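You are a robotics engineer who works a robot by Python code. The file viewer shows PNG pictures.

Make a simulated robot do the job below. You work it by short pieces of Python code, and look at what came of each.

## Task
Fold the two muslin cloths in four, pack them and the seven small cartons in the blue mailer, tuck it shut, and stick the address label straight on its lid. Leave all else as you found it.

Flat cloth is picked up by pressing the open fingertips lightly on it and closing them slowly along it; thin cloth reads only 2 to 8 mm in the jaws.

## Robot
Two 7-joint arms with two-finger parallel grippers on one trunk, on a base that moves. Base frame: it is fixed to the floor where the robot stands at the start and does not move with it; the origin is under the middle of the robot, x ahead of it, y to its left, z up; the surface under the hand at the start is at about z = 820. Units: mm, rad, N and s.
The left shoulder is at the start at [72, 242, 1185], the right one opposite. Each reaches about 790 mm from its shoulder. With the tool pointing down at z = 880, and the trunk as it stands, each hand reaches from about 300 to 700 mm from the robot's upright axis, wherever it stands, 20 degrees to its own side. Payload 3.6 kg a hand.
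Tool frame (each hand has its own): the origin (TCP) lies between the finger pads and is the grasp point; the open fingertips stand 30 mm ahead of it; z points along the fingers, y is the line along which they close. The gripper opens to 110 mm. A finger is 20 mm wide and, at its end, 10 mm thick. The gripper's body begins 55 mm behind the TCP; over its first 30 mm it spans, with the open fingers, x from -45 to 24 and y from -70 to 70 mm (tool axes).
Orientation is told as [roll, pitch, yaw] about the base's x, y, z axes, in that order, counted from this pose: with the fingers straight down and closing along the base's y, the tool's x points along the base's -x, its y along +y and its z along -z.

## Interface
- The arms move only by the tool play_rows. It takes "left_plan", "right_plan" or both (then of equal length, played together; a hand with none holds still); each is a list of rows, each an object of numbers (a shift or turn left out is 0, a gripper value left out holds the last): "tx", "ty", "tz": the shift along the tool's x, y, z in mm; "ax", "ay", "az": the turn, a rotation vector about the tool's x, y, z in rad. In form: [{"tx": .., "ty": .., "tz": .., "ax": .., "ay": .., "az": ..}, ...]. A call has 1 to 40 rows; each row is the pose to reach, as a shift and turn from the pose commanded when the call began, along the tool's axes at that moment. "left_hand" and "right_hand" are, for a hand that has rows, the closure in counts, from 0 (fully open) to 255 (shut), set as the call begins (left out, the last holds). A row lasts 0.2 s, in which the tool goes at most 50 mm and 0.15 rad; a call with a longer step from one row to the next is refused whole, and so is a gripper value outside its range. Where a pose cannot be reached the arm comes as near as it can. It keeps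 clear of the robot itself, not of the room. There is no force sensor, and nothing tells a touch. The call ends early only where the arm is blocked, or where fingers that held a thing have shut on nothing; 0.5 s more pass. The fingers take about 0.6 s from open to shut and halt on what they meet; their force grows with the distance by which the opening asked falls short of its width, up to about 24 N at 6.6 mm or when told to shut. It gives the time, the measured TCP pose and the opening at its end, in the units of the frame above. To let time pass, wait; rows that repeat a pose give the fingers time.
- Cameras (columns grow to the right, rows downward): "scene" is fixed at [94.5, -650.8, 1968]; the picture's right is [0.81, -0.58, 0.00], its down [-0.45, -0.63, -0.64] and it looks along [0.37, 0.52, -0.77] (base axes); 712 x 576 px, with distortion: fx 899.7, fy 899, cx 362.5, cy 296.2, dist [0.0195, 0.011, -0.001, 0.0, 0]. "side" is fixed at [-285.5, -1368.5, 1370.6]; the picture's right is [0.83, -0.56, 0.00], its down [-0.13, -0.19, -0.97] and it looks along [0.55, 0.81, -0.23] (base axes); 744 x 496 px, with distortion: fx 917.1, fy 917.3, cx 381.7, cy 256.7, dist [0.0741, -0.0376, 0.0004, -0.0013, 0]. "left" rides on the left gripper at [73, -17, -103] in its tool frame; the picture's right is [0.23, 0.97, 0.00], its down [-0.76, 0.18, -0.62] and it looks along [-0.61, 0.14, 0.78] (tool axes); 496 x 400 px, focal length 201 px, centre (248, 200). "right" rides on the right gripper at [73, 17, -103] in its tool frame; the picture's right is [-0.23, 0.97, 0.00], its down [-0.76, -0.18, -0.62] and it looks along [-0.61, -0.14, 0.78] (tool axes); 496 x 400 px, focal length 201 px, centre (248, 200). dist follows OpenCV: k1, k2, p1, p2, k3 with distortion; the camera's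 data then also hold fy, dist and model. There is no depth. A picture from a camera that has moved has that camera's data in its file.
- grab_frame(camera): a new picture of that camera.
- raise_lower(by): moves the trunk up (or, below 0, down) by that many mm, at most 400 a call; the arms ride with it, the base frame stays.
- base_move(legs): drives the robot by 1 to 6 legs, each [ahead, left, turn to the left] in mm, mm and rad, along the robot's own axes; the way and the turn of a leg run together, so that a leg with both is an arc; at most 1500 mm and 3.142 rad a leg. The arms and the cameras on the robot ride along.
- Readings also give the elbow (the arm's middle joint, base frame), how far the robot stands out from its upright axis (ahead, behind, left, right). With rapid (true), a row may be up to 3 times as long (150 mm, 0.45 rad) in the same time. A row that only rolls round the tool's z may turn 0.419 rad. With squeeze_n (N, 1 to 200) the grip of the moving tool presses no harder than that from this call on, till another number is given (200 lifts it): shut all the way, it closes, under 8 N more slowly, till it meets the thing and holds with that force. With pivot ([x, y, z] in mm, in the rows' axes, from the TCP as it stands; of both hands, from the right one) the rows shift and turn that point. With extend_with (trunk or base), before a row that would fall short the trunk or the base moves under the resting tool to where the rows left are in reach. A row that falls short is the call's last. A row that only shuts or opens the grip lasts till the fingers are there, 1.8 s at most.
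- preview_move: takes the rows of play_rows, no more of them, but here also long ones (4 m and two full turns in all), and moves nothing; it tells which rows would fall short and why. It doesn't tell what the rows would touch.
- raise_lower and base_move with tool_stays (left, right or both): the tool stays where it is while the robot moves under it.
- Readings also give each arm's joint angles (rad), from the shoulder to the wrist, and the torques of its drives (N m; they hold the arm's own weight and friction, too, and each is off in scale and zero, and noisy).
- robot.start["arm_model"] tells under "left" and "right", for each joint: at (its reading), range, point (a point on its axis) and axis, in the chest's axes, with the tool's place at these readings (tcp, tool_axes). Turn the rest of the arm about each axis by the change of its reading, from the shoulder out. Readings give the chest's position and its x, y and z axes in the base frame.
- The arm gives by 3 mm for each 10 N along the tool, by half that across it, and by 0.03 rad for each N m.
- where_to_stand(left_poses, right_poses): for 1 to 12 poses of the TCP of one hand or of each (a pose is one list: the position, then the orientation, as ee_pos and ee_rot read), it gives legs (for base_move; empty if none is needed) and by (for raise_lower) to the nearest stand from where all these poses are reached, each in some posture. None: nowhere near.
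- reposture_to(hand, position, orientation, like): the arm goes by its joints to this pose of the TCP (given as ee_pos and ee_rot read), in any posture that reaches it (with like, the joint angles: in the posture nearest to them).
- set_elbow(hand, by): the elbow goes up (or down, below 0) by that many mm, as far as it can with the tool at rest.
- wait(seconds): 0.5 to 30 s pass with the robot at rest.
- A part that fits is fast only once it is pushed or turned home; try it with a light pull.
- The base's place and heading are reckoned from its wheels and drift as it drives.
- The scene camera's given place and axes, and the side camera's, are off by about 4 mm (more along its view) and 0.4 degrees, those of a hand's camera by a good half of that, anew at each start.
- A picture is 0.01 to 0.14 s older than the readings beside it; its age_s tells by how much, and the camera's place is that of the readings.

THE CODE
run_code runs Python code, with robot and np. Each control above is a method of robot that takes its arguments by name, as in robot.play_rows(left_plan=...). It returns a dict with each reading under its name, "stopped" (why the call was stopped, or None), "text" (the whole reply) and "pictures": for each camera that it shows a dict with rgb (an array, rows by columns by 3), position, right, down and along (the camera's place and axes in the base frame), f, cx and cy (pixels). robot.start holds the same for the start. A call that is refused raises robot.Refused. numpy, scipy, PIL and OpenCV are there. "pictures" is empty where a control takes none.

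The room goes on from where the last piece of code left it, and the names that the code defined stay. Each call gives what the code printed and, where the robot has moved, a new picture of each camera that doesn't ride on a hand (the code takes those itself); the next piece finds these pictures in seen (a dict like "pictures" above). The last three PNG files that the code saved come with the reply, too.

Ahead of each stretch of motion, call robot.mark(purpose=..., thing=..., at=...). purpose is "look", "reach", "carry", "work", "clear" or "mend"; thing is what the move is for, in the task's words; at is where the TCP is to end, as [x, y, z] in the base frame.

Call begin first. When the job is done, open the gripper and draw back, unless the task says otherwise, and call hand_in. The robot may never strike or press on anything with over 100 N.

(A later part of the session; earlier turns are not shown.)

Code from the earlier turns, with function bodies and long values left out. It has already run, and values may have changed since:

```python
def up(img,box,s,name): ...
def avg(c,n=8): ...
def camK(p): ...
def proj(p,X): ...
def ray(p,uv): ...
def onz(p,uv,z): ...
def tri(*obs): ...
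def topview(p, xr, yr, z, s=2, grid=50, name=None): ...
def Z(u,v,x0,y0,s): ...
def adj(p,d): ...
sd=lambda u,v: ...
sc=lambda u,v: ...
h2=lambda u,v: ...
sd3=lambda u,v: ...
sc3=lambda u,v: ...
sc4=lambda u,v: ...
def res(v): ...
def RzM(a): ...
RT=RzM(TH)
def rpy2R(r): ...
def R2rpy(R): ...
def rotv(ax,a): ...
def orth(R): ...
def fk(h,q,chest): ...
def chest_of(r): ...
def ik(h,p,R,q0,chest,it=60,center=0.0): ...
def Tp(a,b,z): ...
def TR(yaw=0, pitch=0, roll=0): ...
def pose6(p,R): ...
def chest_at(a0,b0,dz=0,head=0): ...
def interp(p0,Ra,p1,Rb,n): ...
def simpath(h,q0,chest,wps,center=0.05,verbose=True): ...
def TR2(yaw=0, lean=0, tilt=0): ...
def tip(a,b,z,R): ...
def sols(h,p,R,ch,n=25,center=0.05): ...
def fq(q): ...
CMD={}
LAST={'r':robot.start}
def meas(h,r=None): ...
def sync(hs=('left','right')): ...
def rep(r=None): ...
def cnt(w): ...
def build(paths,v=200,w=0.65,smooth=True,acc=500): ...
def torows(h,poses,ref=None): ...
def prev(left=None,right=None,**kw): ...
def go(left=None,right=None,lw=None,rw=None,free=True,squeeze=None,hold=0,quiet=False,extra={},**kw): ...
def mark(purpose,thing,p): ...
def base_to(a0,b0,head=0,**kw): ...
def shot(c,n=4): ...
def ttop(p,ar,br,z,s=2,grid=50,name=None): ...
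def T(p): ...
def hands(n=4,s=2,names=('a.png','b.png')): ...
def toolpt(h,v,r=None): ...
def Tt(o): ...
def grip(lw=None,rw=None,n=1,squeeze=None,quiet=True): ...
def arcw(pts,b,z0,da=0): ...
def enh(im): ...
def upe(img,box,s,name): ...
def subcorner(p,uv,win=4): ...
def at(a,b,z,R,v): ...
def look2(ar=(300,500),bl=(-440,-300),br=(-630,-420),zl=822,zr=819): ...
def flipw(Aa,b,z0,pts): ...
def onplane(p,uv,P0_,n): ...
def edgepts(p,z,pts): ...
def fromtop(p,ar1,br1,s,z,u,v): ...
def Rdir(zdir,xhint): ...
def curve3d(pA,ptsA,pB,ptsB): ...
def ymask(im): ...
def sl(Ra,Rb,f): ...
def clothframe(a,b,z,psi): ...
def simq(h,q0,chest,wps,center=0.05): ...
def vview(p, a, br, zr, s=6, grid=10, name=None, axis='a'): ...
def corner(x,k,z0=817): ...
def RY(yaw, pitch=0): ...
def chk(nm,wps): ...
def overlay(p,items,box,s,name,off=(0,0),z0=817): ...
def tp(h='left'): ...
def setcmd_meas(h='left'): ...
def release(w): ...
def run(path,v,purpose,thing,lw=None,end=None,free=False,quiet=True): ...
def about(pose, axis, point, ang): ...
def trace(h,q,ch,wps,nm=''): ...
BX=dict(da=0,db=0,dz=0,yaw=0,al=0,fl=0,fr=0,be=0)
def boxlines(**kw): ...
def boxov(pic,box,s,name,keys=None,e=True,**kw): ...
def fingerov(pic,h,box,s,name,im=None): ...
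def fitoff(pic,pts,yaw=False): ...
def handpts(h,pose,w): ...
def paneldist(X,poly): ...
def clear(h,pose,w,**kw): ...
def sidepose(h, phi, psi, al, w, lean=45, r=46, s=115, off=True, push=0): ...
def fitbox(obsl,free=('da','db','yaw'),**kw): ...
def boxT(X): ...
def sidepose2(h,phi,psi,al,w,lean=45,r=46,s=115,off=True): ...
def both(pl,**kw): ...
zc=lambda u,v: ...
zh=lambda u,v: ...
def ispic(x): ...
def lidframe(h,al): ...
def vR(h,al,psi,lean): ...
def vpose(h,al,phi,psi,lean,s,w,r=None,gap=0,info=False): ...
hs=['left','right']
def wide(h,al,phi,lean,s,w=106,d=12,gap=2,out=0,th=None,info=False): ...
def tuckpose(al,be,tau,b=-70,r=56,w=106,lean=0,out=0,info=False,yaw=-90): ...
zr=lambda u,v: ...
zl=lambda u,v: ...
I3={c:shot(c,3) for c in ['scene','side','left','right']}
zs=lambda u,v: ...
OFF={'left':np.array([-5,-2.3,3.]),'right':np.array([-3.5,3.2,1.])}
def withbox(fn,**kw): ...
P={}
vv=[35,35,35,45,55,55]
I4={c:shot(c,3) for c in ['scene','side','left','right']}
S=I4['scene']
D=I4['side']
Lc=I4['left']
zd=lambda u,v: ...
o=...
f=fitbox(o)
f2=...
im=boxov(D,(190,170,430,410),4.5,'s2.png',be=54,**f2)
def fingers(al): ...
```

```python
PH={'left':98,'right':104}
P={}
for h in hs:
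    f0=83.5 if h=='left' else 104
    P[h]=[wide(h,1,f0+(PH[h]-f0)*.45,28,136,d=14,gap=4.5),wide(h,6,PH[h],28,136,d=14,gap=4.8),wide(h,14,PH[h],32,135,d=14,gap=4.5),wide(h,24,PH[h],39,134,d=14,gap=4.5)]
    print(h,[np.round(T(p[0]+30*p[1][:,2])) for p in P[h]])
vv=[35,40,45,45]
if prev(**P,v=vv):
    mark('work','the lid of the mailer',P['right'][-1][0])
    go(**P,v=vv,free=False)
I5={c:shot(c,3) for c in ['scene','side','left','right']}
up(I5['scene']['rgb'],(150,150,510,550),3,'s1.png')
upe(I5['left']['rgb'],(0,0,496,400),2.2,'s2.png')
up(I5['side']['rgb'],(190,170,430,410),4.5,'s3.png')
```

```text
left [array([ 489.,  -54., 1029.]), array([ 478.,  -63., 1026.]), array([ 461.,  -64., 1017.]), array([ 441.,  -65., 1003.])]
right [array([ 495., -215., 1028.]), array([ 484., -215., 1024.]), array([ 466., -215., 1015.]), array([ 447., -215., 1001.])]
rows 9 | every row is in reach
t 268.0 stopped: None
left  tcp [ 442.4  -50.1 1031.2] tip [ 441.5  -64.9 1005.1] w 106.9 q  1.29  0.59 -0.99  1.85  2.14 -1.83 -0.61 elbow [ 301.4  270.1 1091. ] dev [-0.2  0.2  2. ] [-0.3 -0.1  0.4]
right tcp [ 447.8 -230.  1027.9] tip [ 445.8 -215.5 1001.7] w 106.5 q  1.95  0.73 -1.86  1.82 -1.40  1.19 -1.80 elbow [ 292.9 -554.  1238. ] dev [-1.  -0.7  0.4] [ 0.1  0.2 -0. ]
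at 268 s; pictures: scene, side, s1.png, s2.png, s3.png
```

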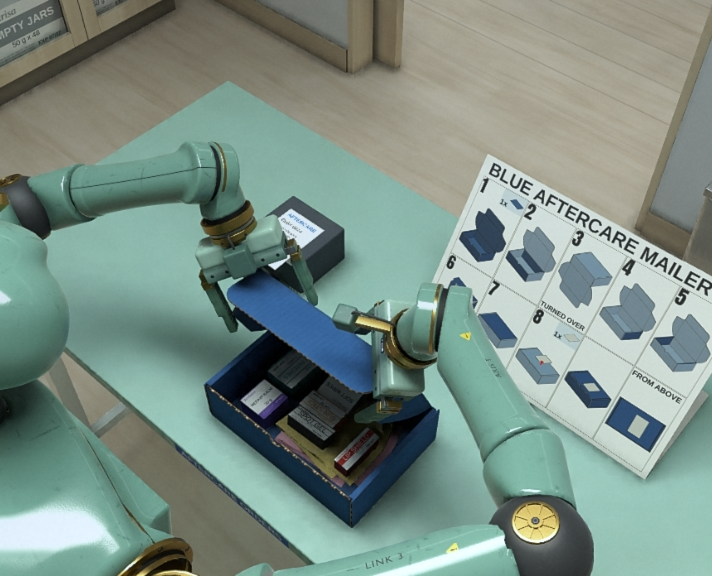

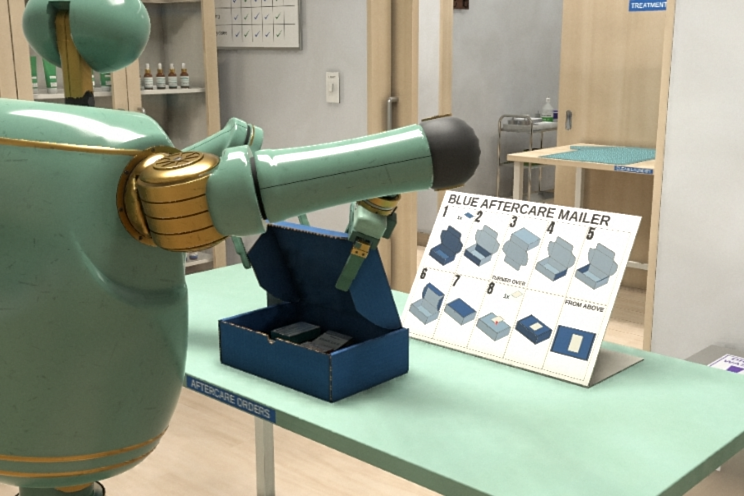

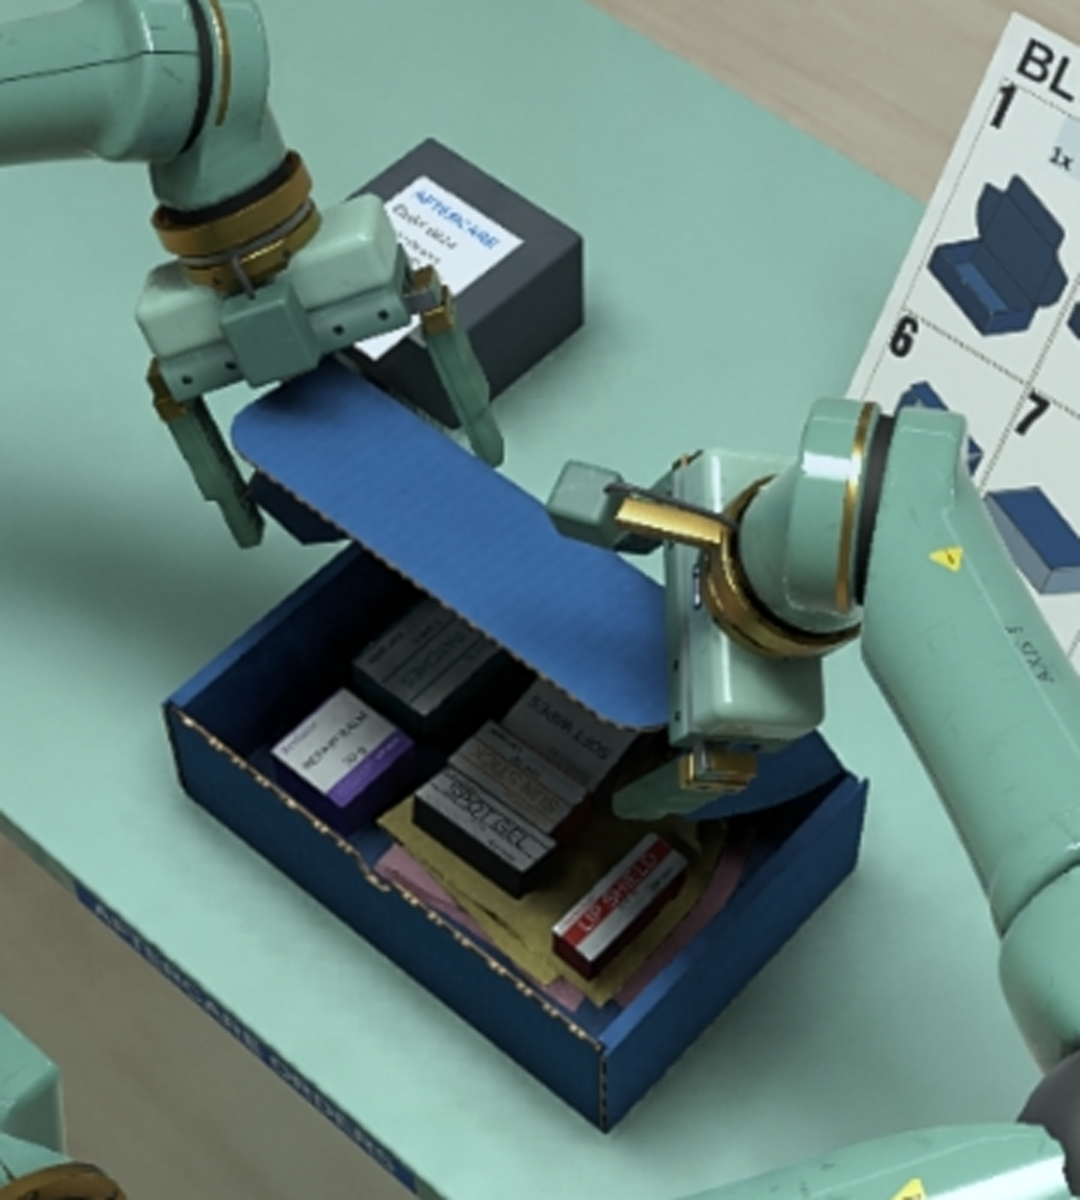

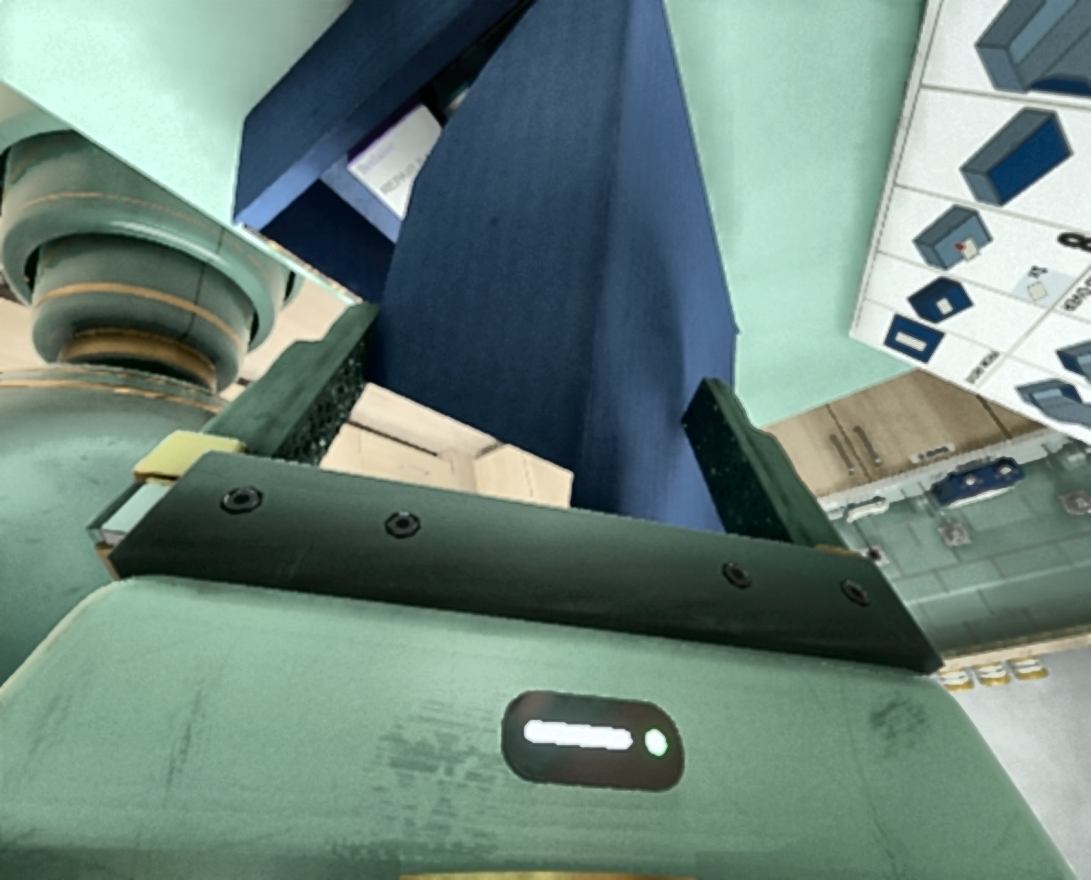

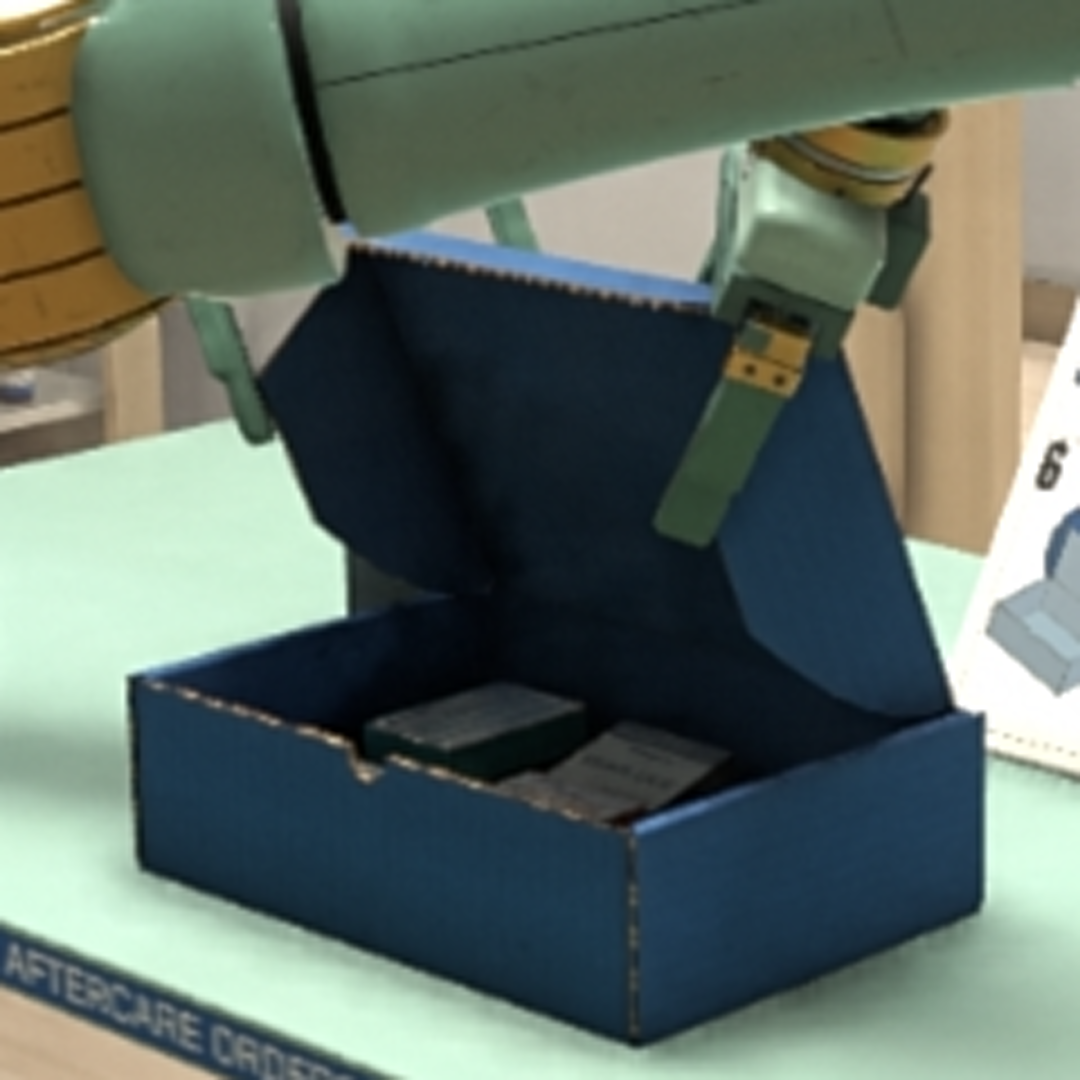

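```python
S=I5['scene'];D=I5['side'];Lc=I5['left'];Rc=I5['right']
o=[(S,'rim',0,zs(164,707)),(S,'foot',0,zs(184,793)),(S,'rim',2,zs(868,783)),(S,'foot',3,zs(608,1133)),(D,'foot',3,zd(638,1046)),(D,'foot',2,zd(983,909)),(D,'foot',0,zd(140,869)),(D,'rim',0,zd(128,678)),(D,'rim',2,zd(985,713)),(D,'rim',3,zd(637,833))]
f=fitbox(o); BX.update(f)
f2=fitbox([(S,'fl',7,zs(245,493)),(S,'fl',6,zs(304,544)),(D,'fl',7,zd(256,383)),(D,'fl',6,zd(315,519)),(D,'fr',6,zd(752,634)),(S,'fr',6,zs(693,819))],free=('al','fl','fr'),al=25,fl=90,fr=100)
boxov(S,(150,150,510,560),3,'s1.png',be=54,**f2)
im=boxov(D,(190,170,430,410),4.5,'s2.png',be=54,**f2)
fingers(f2['al'])
upe(Rc['rgb'],(0,0,496,400),2.2,'s3.png')
```

```text
{'da': np.float64(1.3), 'db': np.float64(-29.9), 'yaw': np.float64(0.7)} res 1.33
{'al': np.float64(24.0), 'fl': np.float64(87.4), 'fr': np.float64(107.0)} res 0.96
left front ob -8.8 n 78.8 s 137.0 | ob 2.9 n 69.7 s 125.1
left rear ob -74.6 n -5.4 s 137.0 | ob -62.9 n -14.5 s 125.1
right front ob -24.0 n 67.7 s 123.3 | ob -35.2 n 77.2 s 135.4
right rear ob -92.9 n -13.5 s 123.4 | ob -104.1 n -4.0 s 135.4
at 268 s; pictures: s1.png, s2.png, s3.png
```

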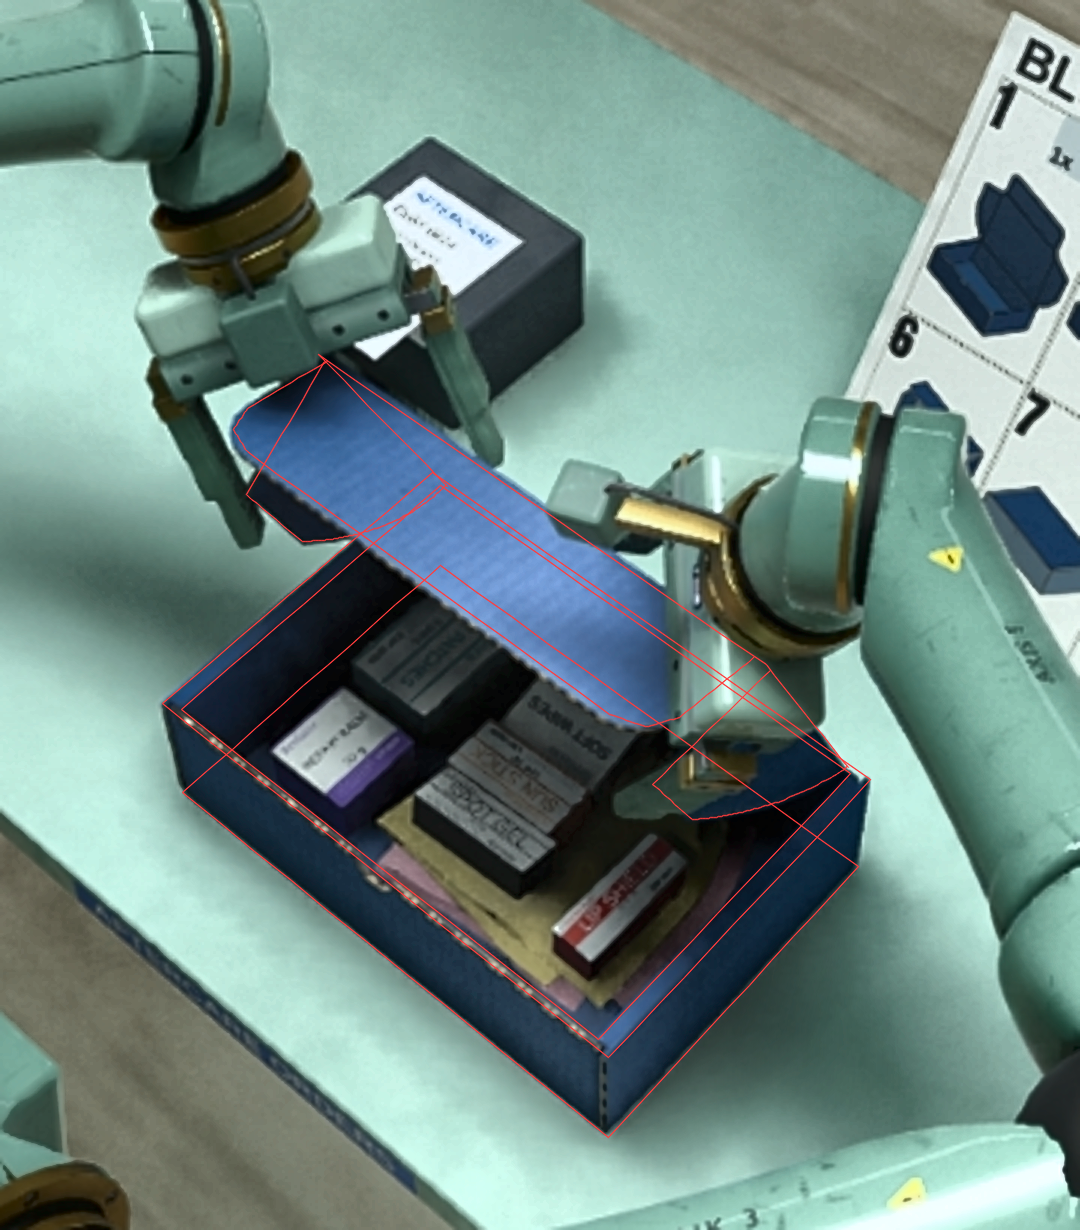

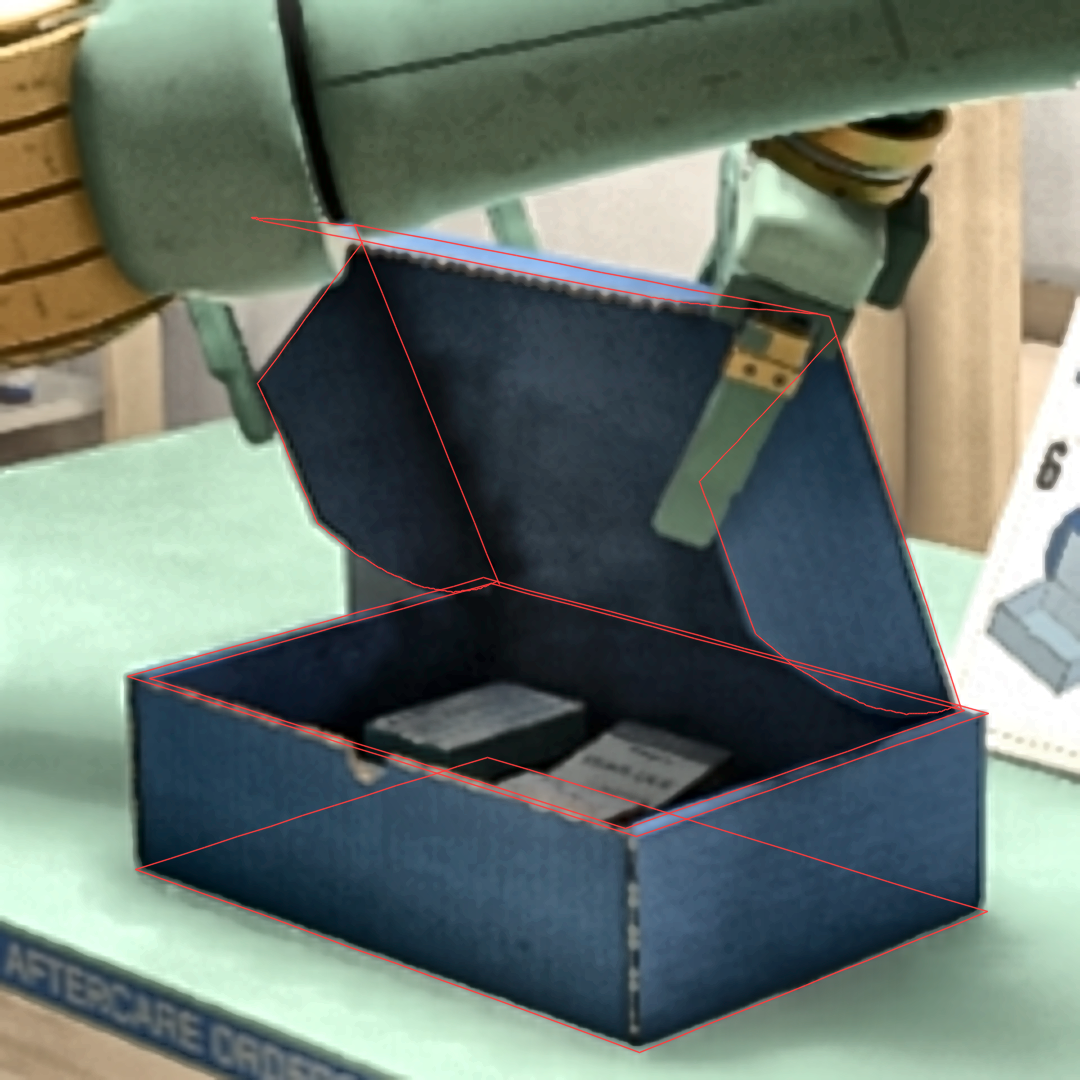

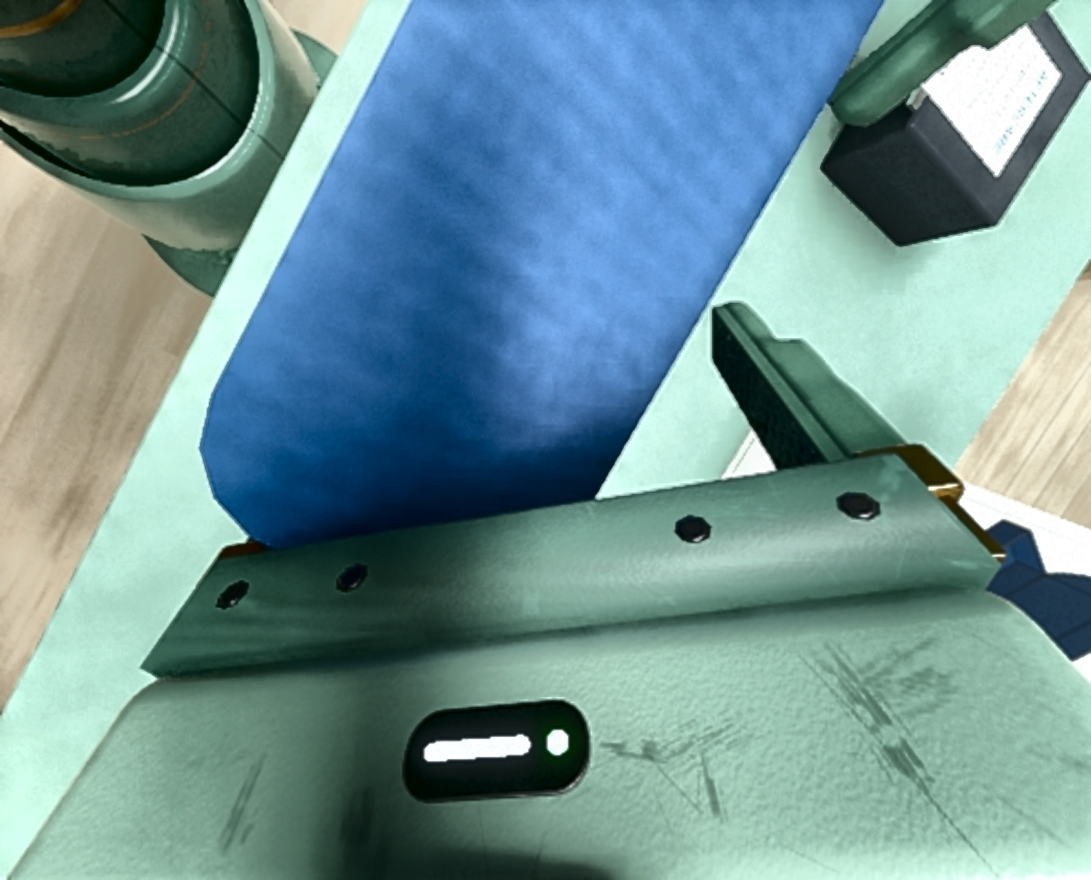

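```python
def wide2(h,al,lean,s,w,th,ob_r,n_r):
    # pose by the rear fingertip's leading corner in lid coordinates
    O,u,n,ob,sg=lidframe(h,al); R=vR(h,al,-th,lean); Rt=RT.T@R
    cr=max([np.array([x,w/2,30.]) for x in(-9.5,9.5)],key=lambda c:(Rt@c)@n)
    return at(*(O+u*s+ob*ob_r+n*n_r+OFF[h]),R,cr)
def curth(h,al):
    O,u,n,ob,sg=lidframe(h,al); y=RT.T@CMD[h][1][:,1]; z=RT.T@CMD[h][1][:,2]
    X=T(CMD[h][0]+CMD[h][1]@np.array([-9.5*sg,53,30]))-OFF[h]-O
    return np.degrees(np.arctan2(-y@ob,-y@n)),np.degrees(np.arccos(-z@u)),X@np.c_[ob,n,u]
for h in hs: print(h,curth(h,24))
```

```text
left (np.float64(38.50157107862627), np.float64(38.82212487419627), array([-74.7,  -3.8, 135. ]))
right (np.float64(40.40999686319192), np.float64(39.17479434995946), array([-104.6,   -4.5,  134.7]))
at 268 s; pictures: none, as the robot has not moved
```

```python
SW=[(25,39.5,135),(30,43,135),(38,49,135),(46,55,135),(53,60,135)]
for al,lean,s in SW:
    pl=wide2('left',al,lean,s,100,34.2,-74.7,-4.5); pr=wide2('right',al,lean,s,106,40.4,-104.6,-4.5)
    def unoff(h,p): return (p[0]-RT@OFF[h],p[1])
    print(al,clear('left',unoff('left',pl),100,al=al,fl=95,fr=107,be=55),clear('right',unoff('right',pr),106,al=al,fl=95,fr=107,be=55))
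    print('   low z',[round(handpts(h,unoff(h,p),w)['f-'][:,2].min()) for h,p,w in[('left',pl,100),('right',pr,106)]])
```

```text
25 {'f+/lid': 4.3, 'f-/fl': 1.6, 'body/tuck': 9.0} {'f+/lid': 4.2, 'f-/fr': 0.1, 'body/lid': 5.0, 'body/tuck': 0.4, 'body/fr': 8.6}
   low z [974, 975]
30 {'f+/lid': 4.3, 'f-/fl': 1.6, 'body/tuck': 10.6} {'f+/lid': 4.3, 'f-/fr': 0.0, 'body/lid': 1.8, 'body/tuck': 2.1, 'body/fr': 7.6}
   low z [962, 964]
38 {'f+/lid': 4.3, 'f-/fl': 1.7} {'f+/lid': 4.3, 'f-/fr': 0.3, 'body/lid': 2.9, 'body/tuck': 1.7, 'body/fr': 4.5}
   low z [941, 944]
46 {'f+/lid': 4.3, 'f-/fl': 1.6} {'f+/lid': 4.3, 'f-/fr': 0.1, 'body/lid': 2.5, 'body/tuck': 2.1, 'body/fr': 2.5}
   low z [920, 923]
53 {'f+/lid': 4.4, 'f-/fl': 1.6, 'f-/rim': 5.9} {'f+/lid': 4.3, 'f-/fr': 0.2, 'f-/rim': 8.7, 'body/lid': 1.8, 'body/tuck': 3.3, 'body/fr': 2.4}
   low z [902, 905]
at 268 s; pictures: none, as the robot has not moved
```

```python
def bodygap(h,pose,**kw):
    L=boxlines(**kw); pts=[]
    for k in('lid','tuck','fl','fr'):
        X=L[k]; X=np.vstack([X,X[:1]])
        for A,B in zip(X[:-1],X[1:]): pts+=list(np.linspace(A,B,60))
    Q=(np.array(pts)@RT.T-(pose[0]-RT@OFF[h]))@pose[1]
    def bd(lo,hi):
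        lo,hi=np.array(lo),np.array(hi); d=np.maximum(lo-Q,Q-hi); return np.where(d.max(1)>0,np.linalg.norm(np.maximum(d,0),axis=1),d.max(1)).min()
    return round(bd((-24,-70,-115),(24,70,-55)),1),round(bd((-49,-24,-105),(-24,24,-57)),1)
print('now',bodygap('right',CMD['right'],al=24,fl=87,fr=107,be=55),bodygap('left',CMD['left'],al=24,fl=87,fr=107,be=55))
for (al,lean,s),obr in zip(SW,[-104,-101,-98,-97,-97]):
    for dl in (0,-6):
        pr=wide2('right',al,lean+dl,s,106,40.2,obr,-4.5); pl=wide2('left',al,lean+dl,s,100,34.2,-74.7,-4.5)
        print(al,lean+dl,bodygap('right',pr,al=al,fl=95,fr=101,be=55),bodygap('left',pl,al=al,fl=95,fr=101,be=55),np.round(RT.T@pr[1][:,2],2))
```

```text
now (np.float64(-0.9), np.float64(4.4)) (np.float64(13.5), np.float64(14.0))
25 39.5 (np.float64(-0.3), np.float64(4.8)) (np.float64(10.1), np.float64(10.9)) [-0.1  0.5 -0.9]
25 33.5 (np.float64(-1.0), np.float64(7.7)) (np.float64(6.9), np.float64(9.1)) [ 0.   0.4 -0.9]
30 43 (np.float64(1.8), np.float64(9.6)) (np.float64(11.8), np.float64(12.4)) [-0.   0.5 -0.8]
30 37 (np.float64(0.7), np.float64(6.9)) (np.float64(8.6), np.float64(10.0)) [ 0.1  0.5 -0.9]
38 49 (np.float64(1.5), np.float64(15.7)) (np.float64(11.1), np.float64(15.5)) [ 0.   0.6 -0.8]
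38 43 (np.float64(3.4), np.float64(11.9)) (np.float64(11.8), np.float64(12.4)) [ 0.1  0.5 -0.8]
46 55 (np.float64(1.2), np.float64(19.3)) (np.float64(10.9), np.float64(17.6)) [ 0.   0.6 -0.8]
46 49 (np.float64(2.1), np.float64(16.5)) (np.float64(11.1), np.float64(15.5)) [ 0.1  0.6 -0.8]
53 60 (np.float64(1.1), np.float64(20.9)) (np.float64(11.4), np.float64(14.6)) [ 0.1  0.7 -0.8]
53 54 (np.float64(1.3), np.float64(18.9)) (np.float64(10.9), np.float64(17.4)) [ 0.1  0.6 -0.8]
at 268 s; pictures: none, as the robot has not moved
```

```python
P={'left':[wide2('left',24.5,39,135,100,34.0,-74.7,-4.5),wide2('left',27,41,135,100,34,-74.7,-4.5),wide2('left',32,44.5,135,100,34,-74.7,-4.5)],
   'right':[wide2('right',24.5,39.5,135,106,40.3,-104,-4.5),wide2('right',27,41,135,106,40.2,-101.5,-4.5),wide2('right',32,44,135,106,40.1,-98.5,-4.5)]}
if prev(**P,v=25):
    mark('work','the lid of the mailer',P['right'][-1][0])
    go(**P,v=25,lw=99,free=False)
I6={c:shot(c,3) for c in ['scene','side','left','right']}
up(I6['scene']['rgb'],(150,150,510,550),3,'s1.png')
upe(I6['left']['rgb'],(0,0,496,400),2.2,'s2.png')
upe(I6['side']['rgb'],(190,170,430,410),4.5,'s3.png')
```

```text
rows 6 | every row is in reach
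t 269.5 stopped: None
left  tcp [ 426.8  -52.6 1016.2] tip [428.5 -70.2 992. ] w 99.4 q  1.13  0.65 -0.91  2.00  1.96 -1.68 -0.67 elbow [ 275.7  287.3 1060.1] dev [0.3 0.4 2.1] [-0.5 -0.   0.2]
right tcp [ 432.3 -236.8 1014.2] tip [ 432.2 -220.8  988.8] w 106.5 q  1.91  0.82 -1.86  1.94 -1.46  1.06 -1.77 elbow [ 276.3 -576.9 1224.9] dev [-0.6 -0.3  0.2] [ 0.1 -0.1 -0.1]
at 270 s; pictures: scene, side, s1.png, s2.png, s3.png
```

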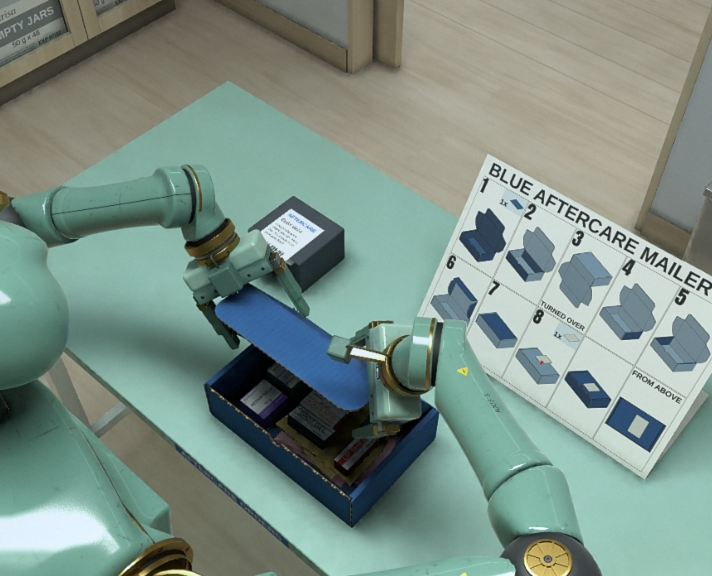

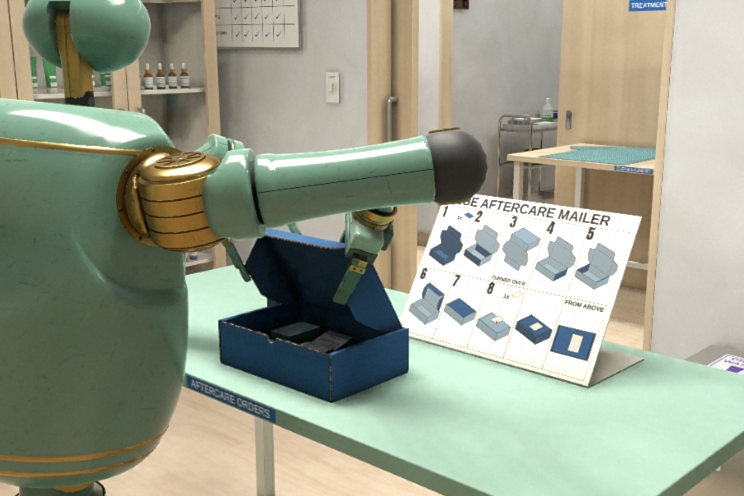

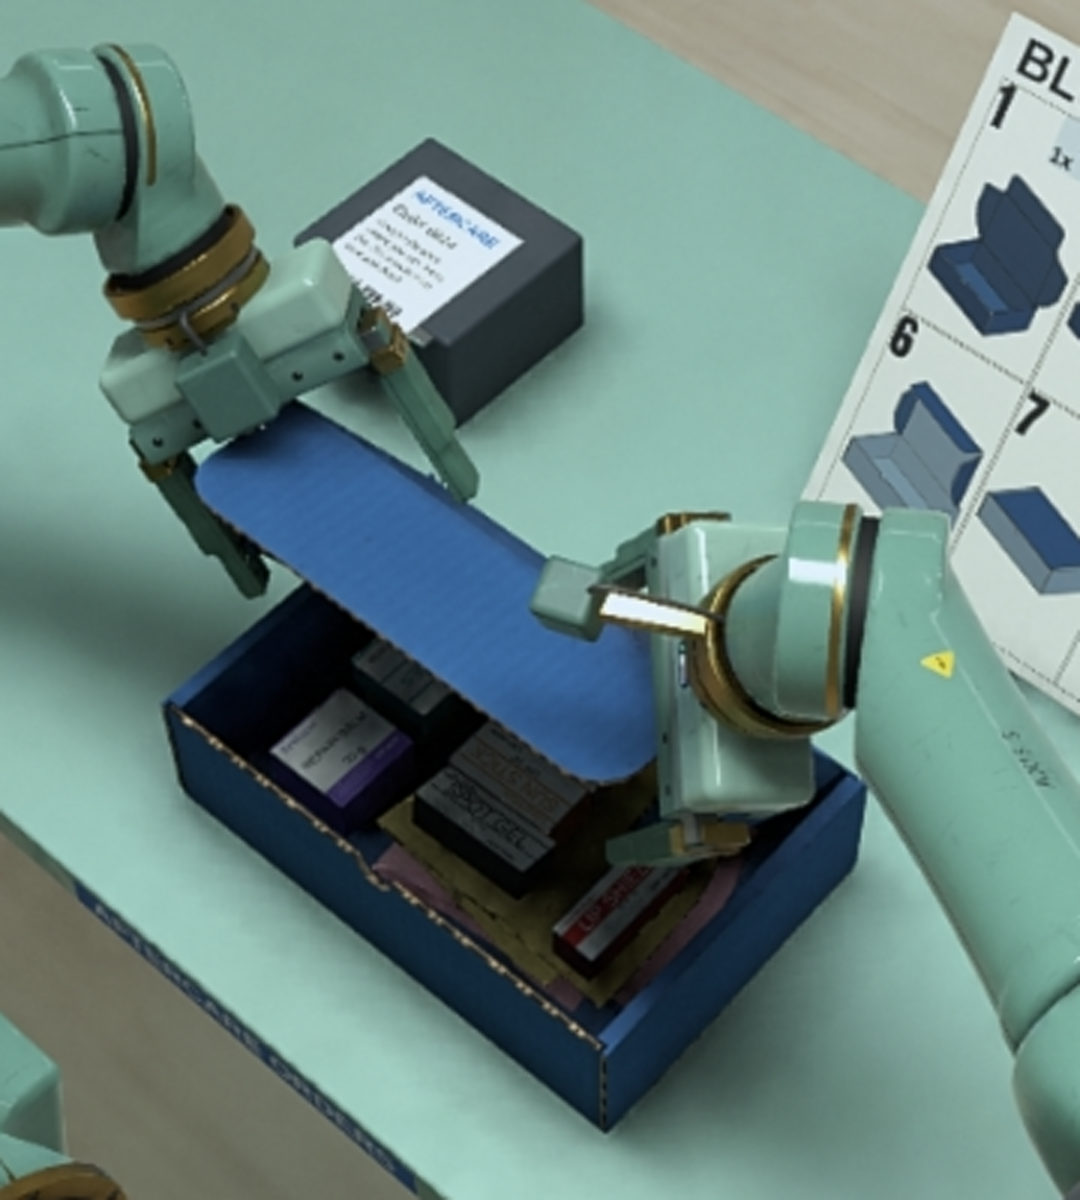

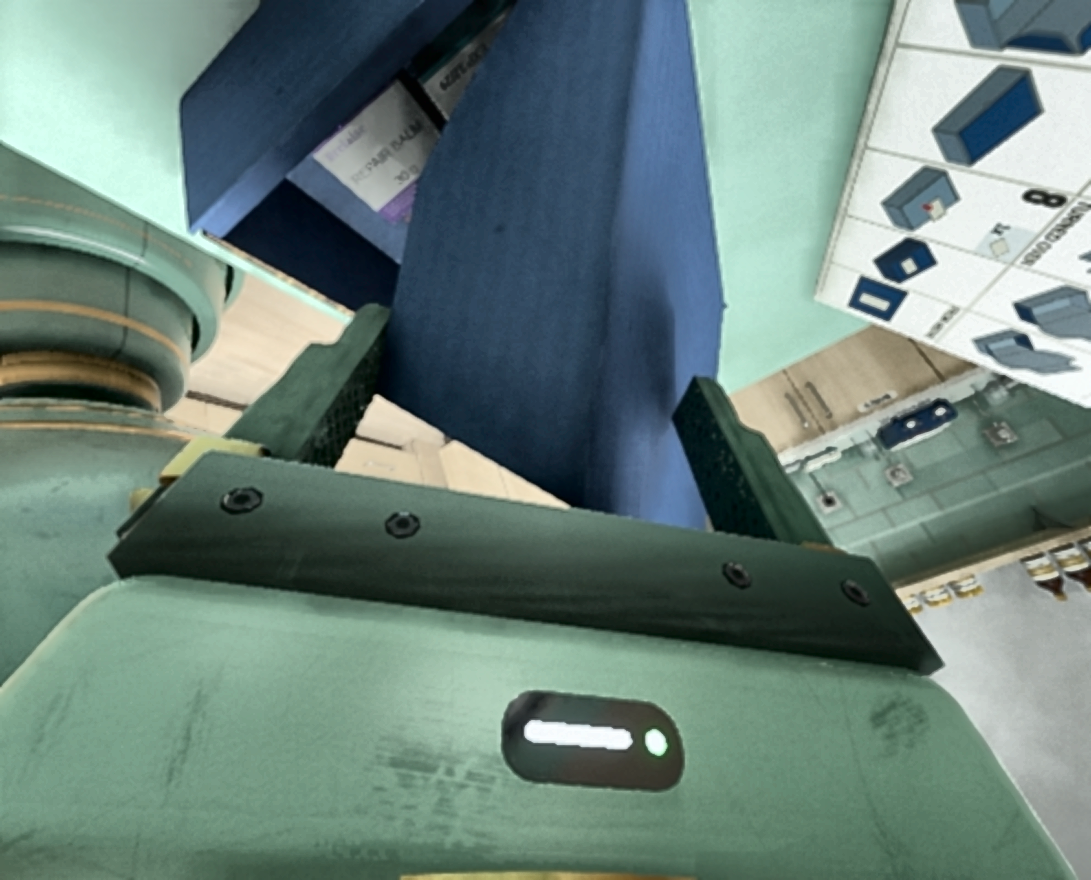

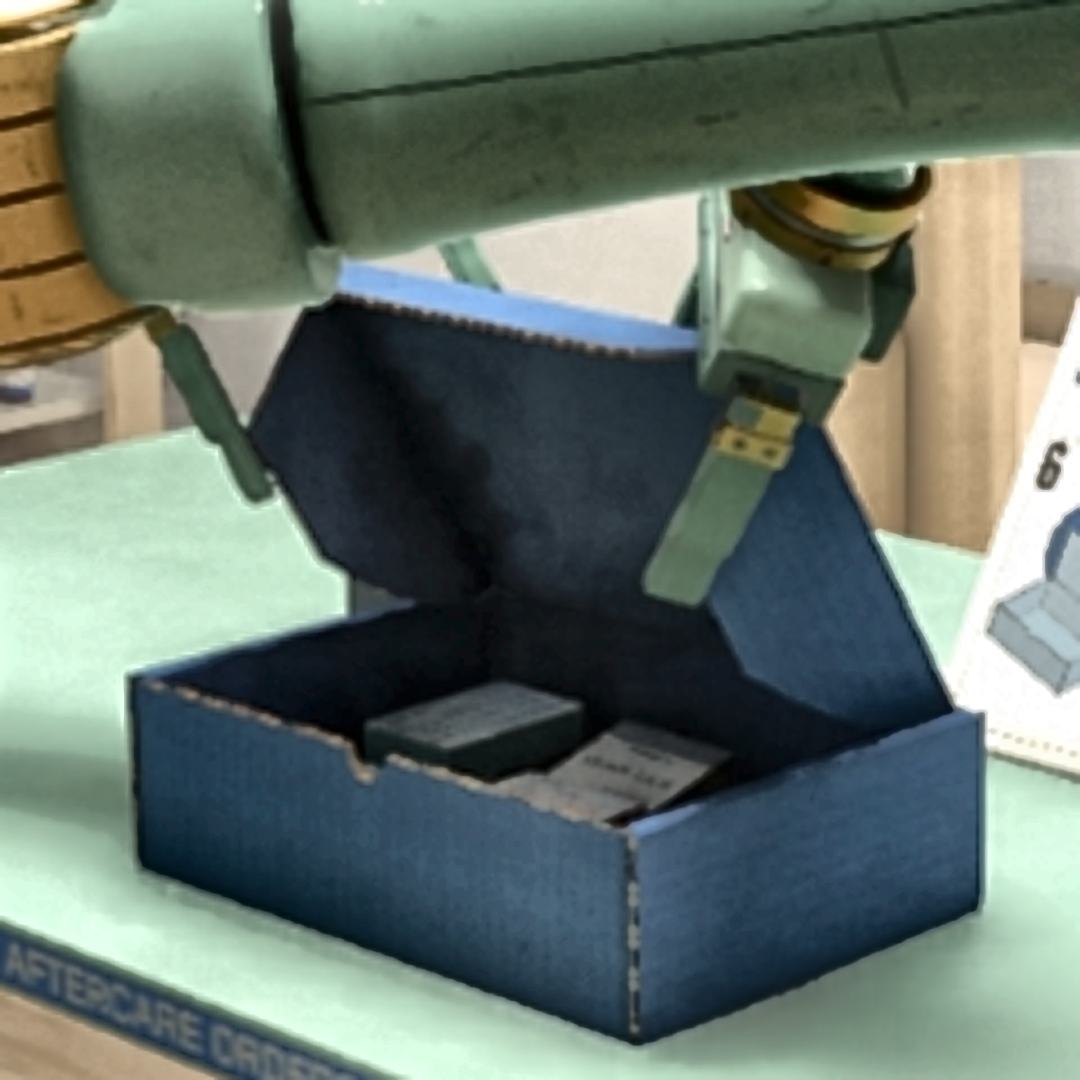

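```python
S=I6['scene'];D=I6['side']
f2=fitbox([(D,'fl',7,zd(246,428)),(D,'fl',6,zd(322,556)),(D,'fr',6,zd(746,674))],free=('al','fl','fr'),al=31,fl=92,fr=100)
fingers(f2['al'])
if min(f2['fl'],f2['fr'])>91:
    P={'left':[wide2('left',al,ln,s,100,34,-74.7,-4.5) for al,ln,s in[(39,49.5,135.5),(46,55,136),(52,59,137)]],
       'right':[wide2('right',al,ln,s,106,40.1,-98,-4.5) for al,ln,s in[(39,49,135.5),(46,54,136),(52,58,137)]]}
    if prev(**P,v=50):
        mark('work','the lid of the mailer',P['right'][-1][0])
        go(**P,v=50,free=False)
    I7={c:shot(c,3) for c in ['scene','side','left','right']}
    up(I7['scene']['rgb'],(150,150,510,550),3,'s1.png')
    upe(I7['left']['rgb'],(0,0,496,400),2.2,'s2.png')
    upe(I7['side']['rgb'],(190,170,430,410),4.5,'s3.png')
```

```text
{'al': np.float64(31.1), 'fl': np.float64(93.5), 'fr': np.float64(105.0)} res 0.98
left front ob -19.0 n 78.9 s 135.3 | ob -7.8 n 71.2 s 122.1
left rear ob -74.1 n -3.8 s 137.0 | ob -62.8 n -11.5 s 123.7
right front ob -19.5 n 70.3 s 121.1 | ob -29.9 n 79.3 s 134.2
right rear ob -87.8 n -11.4 s 122.5 | ob -98.3 n -2.4 s 135.6
rows 6 | every row is in reach
t 271.2 stopped: None
left  tcp [398.1 -50.4 972.8] tip [401.8 -71.9 952.1] w 99.2 q  0.80  0.71 -0.76  2.14  1.74 -1.43 -1.08 elbow [ 215.8  306.5 1004.9] dev [-0.   0.5  1.1] [-0.4 -0.1  0.3]
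right tcp [ 402.6 -239.5  972.7] tip [ 404.8 -220.   950. ] w 106.5 q  1.78  0.96 -1.90  2.10 -1.55  0.76 -1.87 elbow [ 249.2 -605.5 1192. ] dev [-1. -0. -0.] [ 0.  -0.1  0.2]
at 271 s; pictures: scene, side, s1.png, s2.png, s3.png
```

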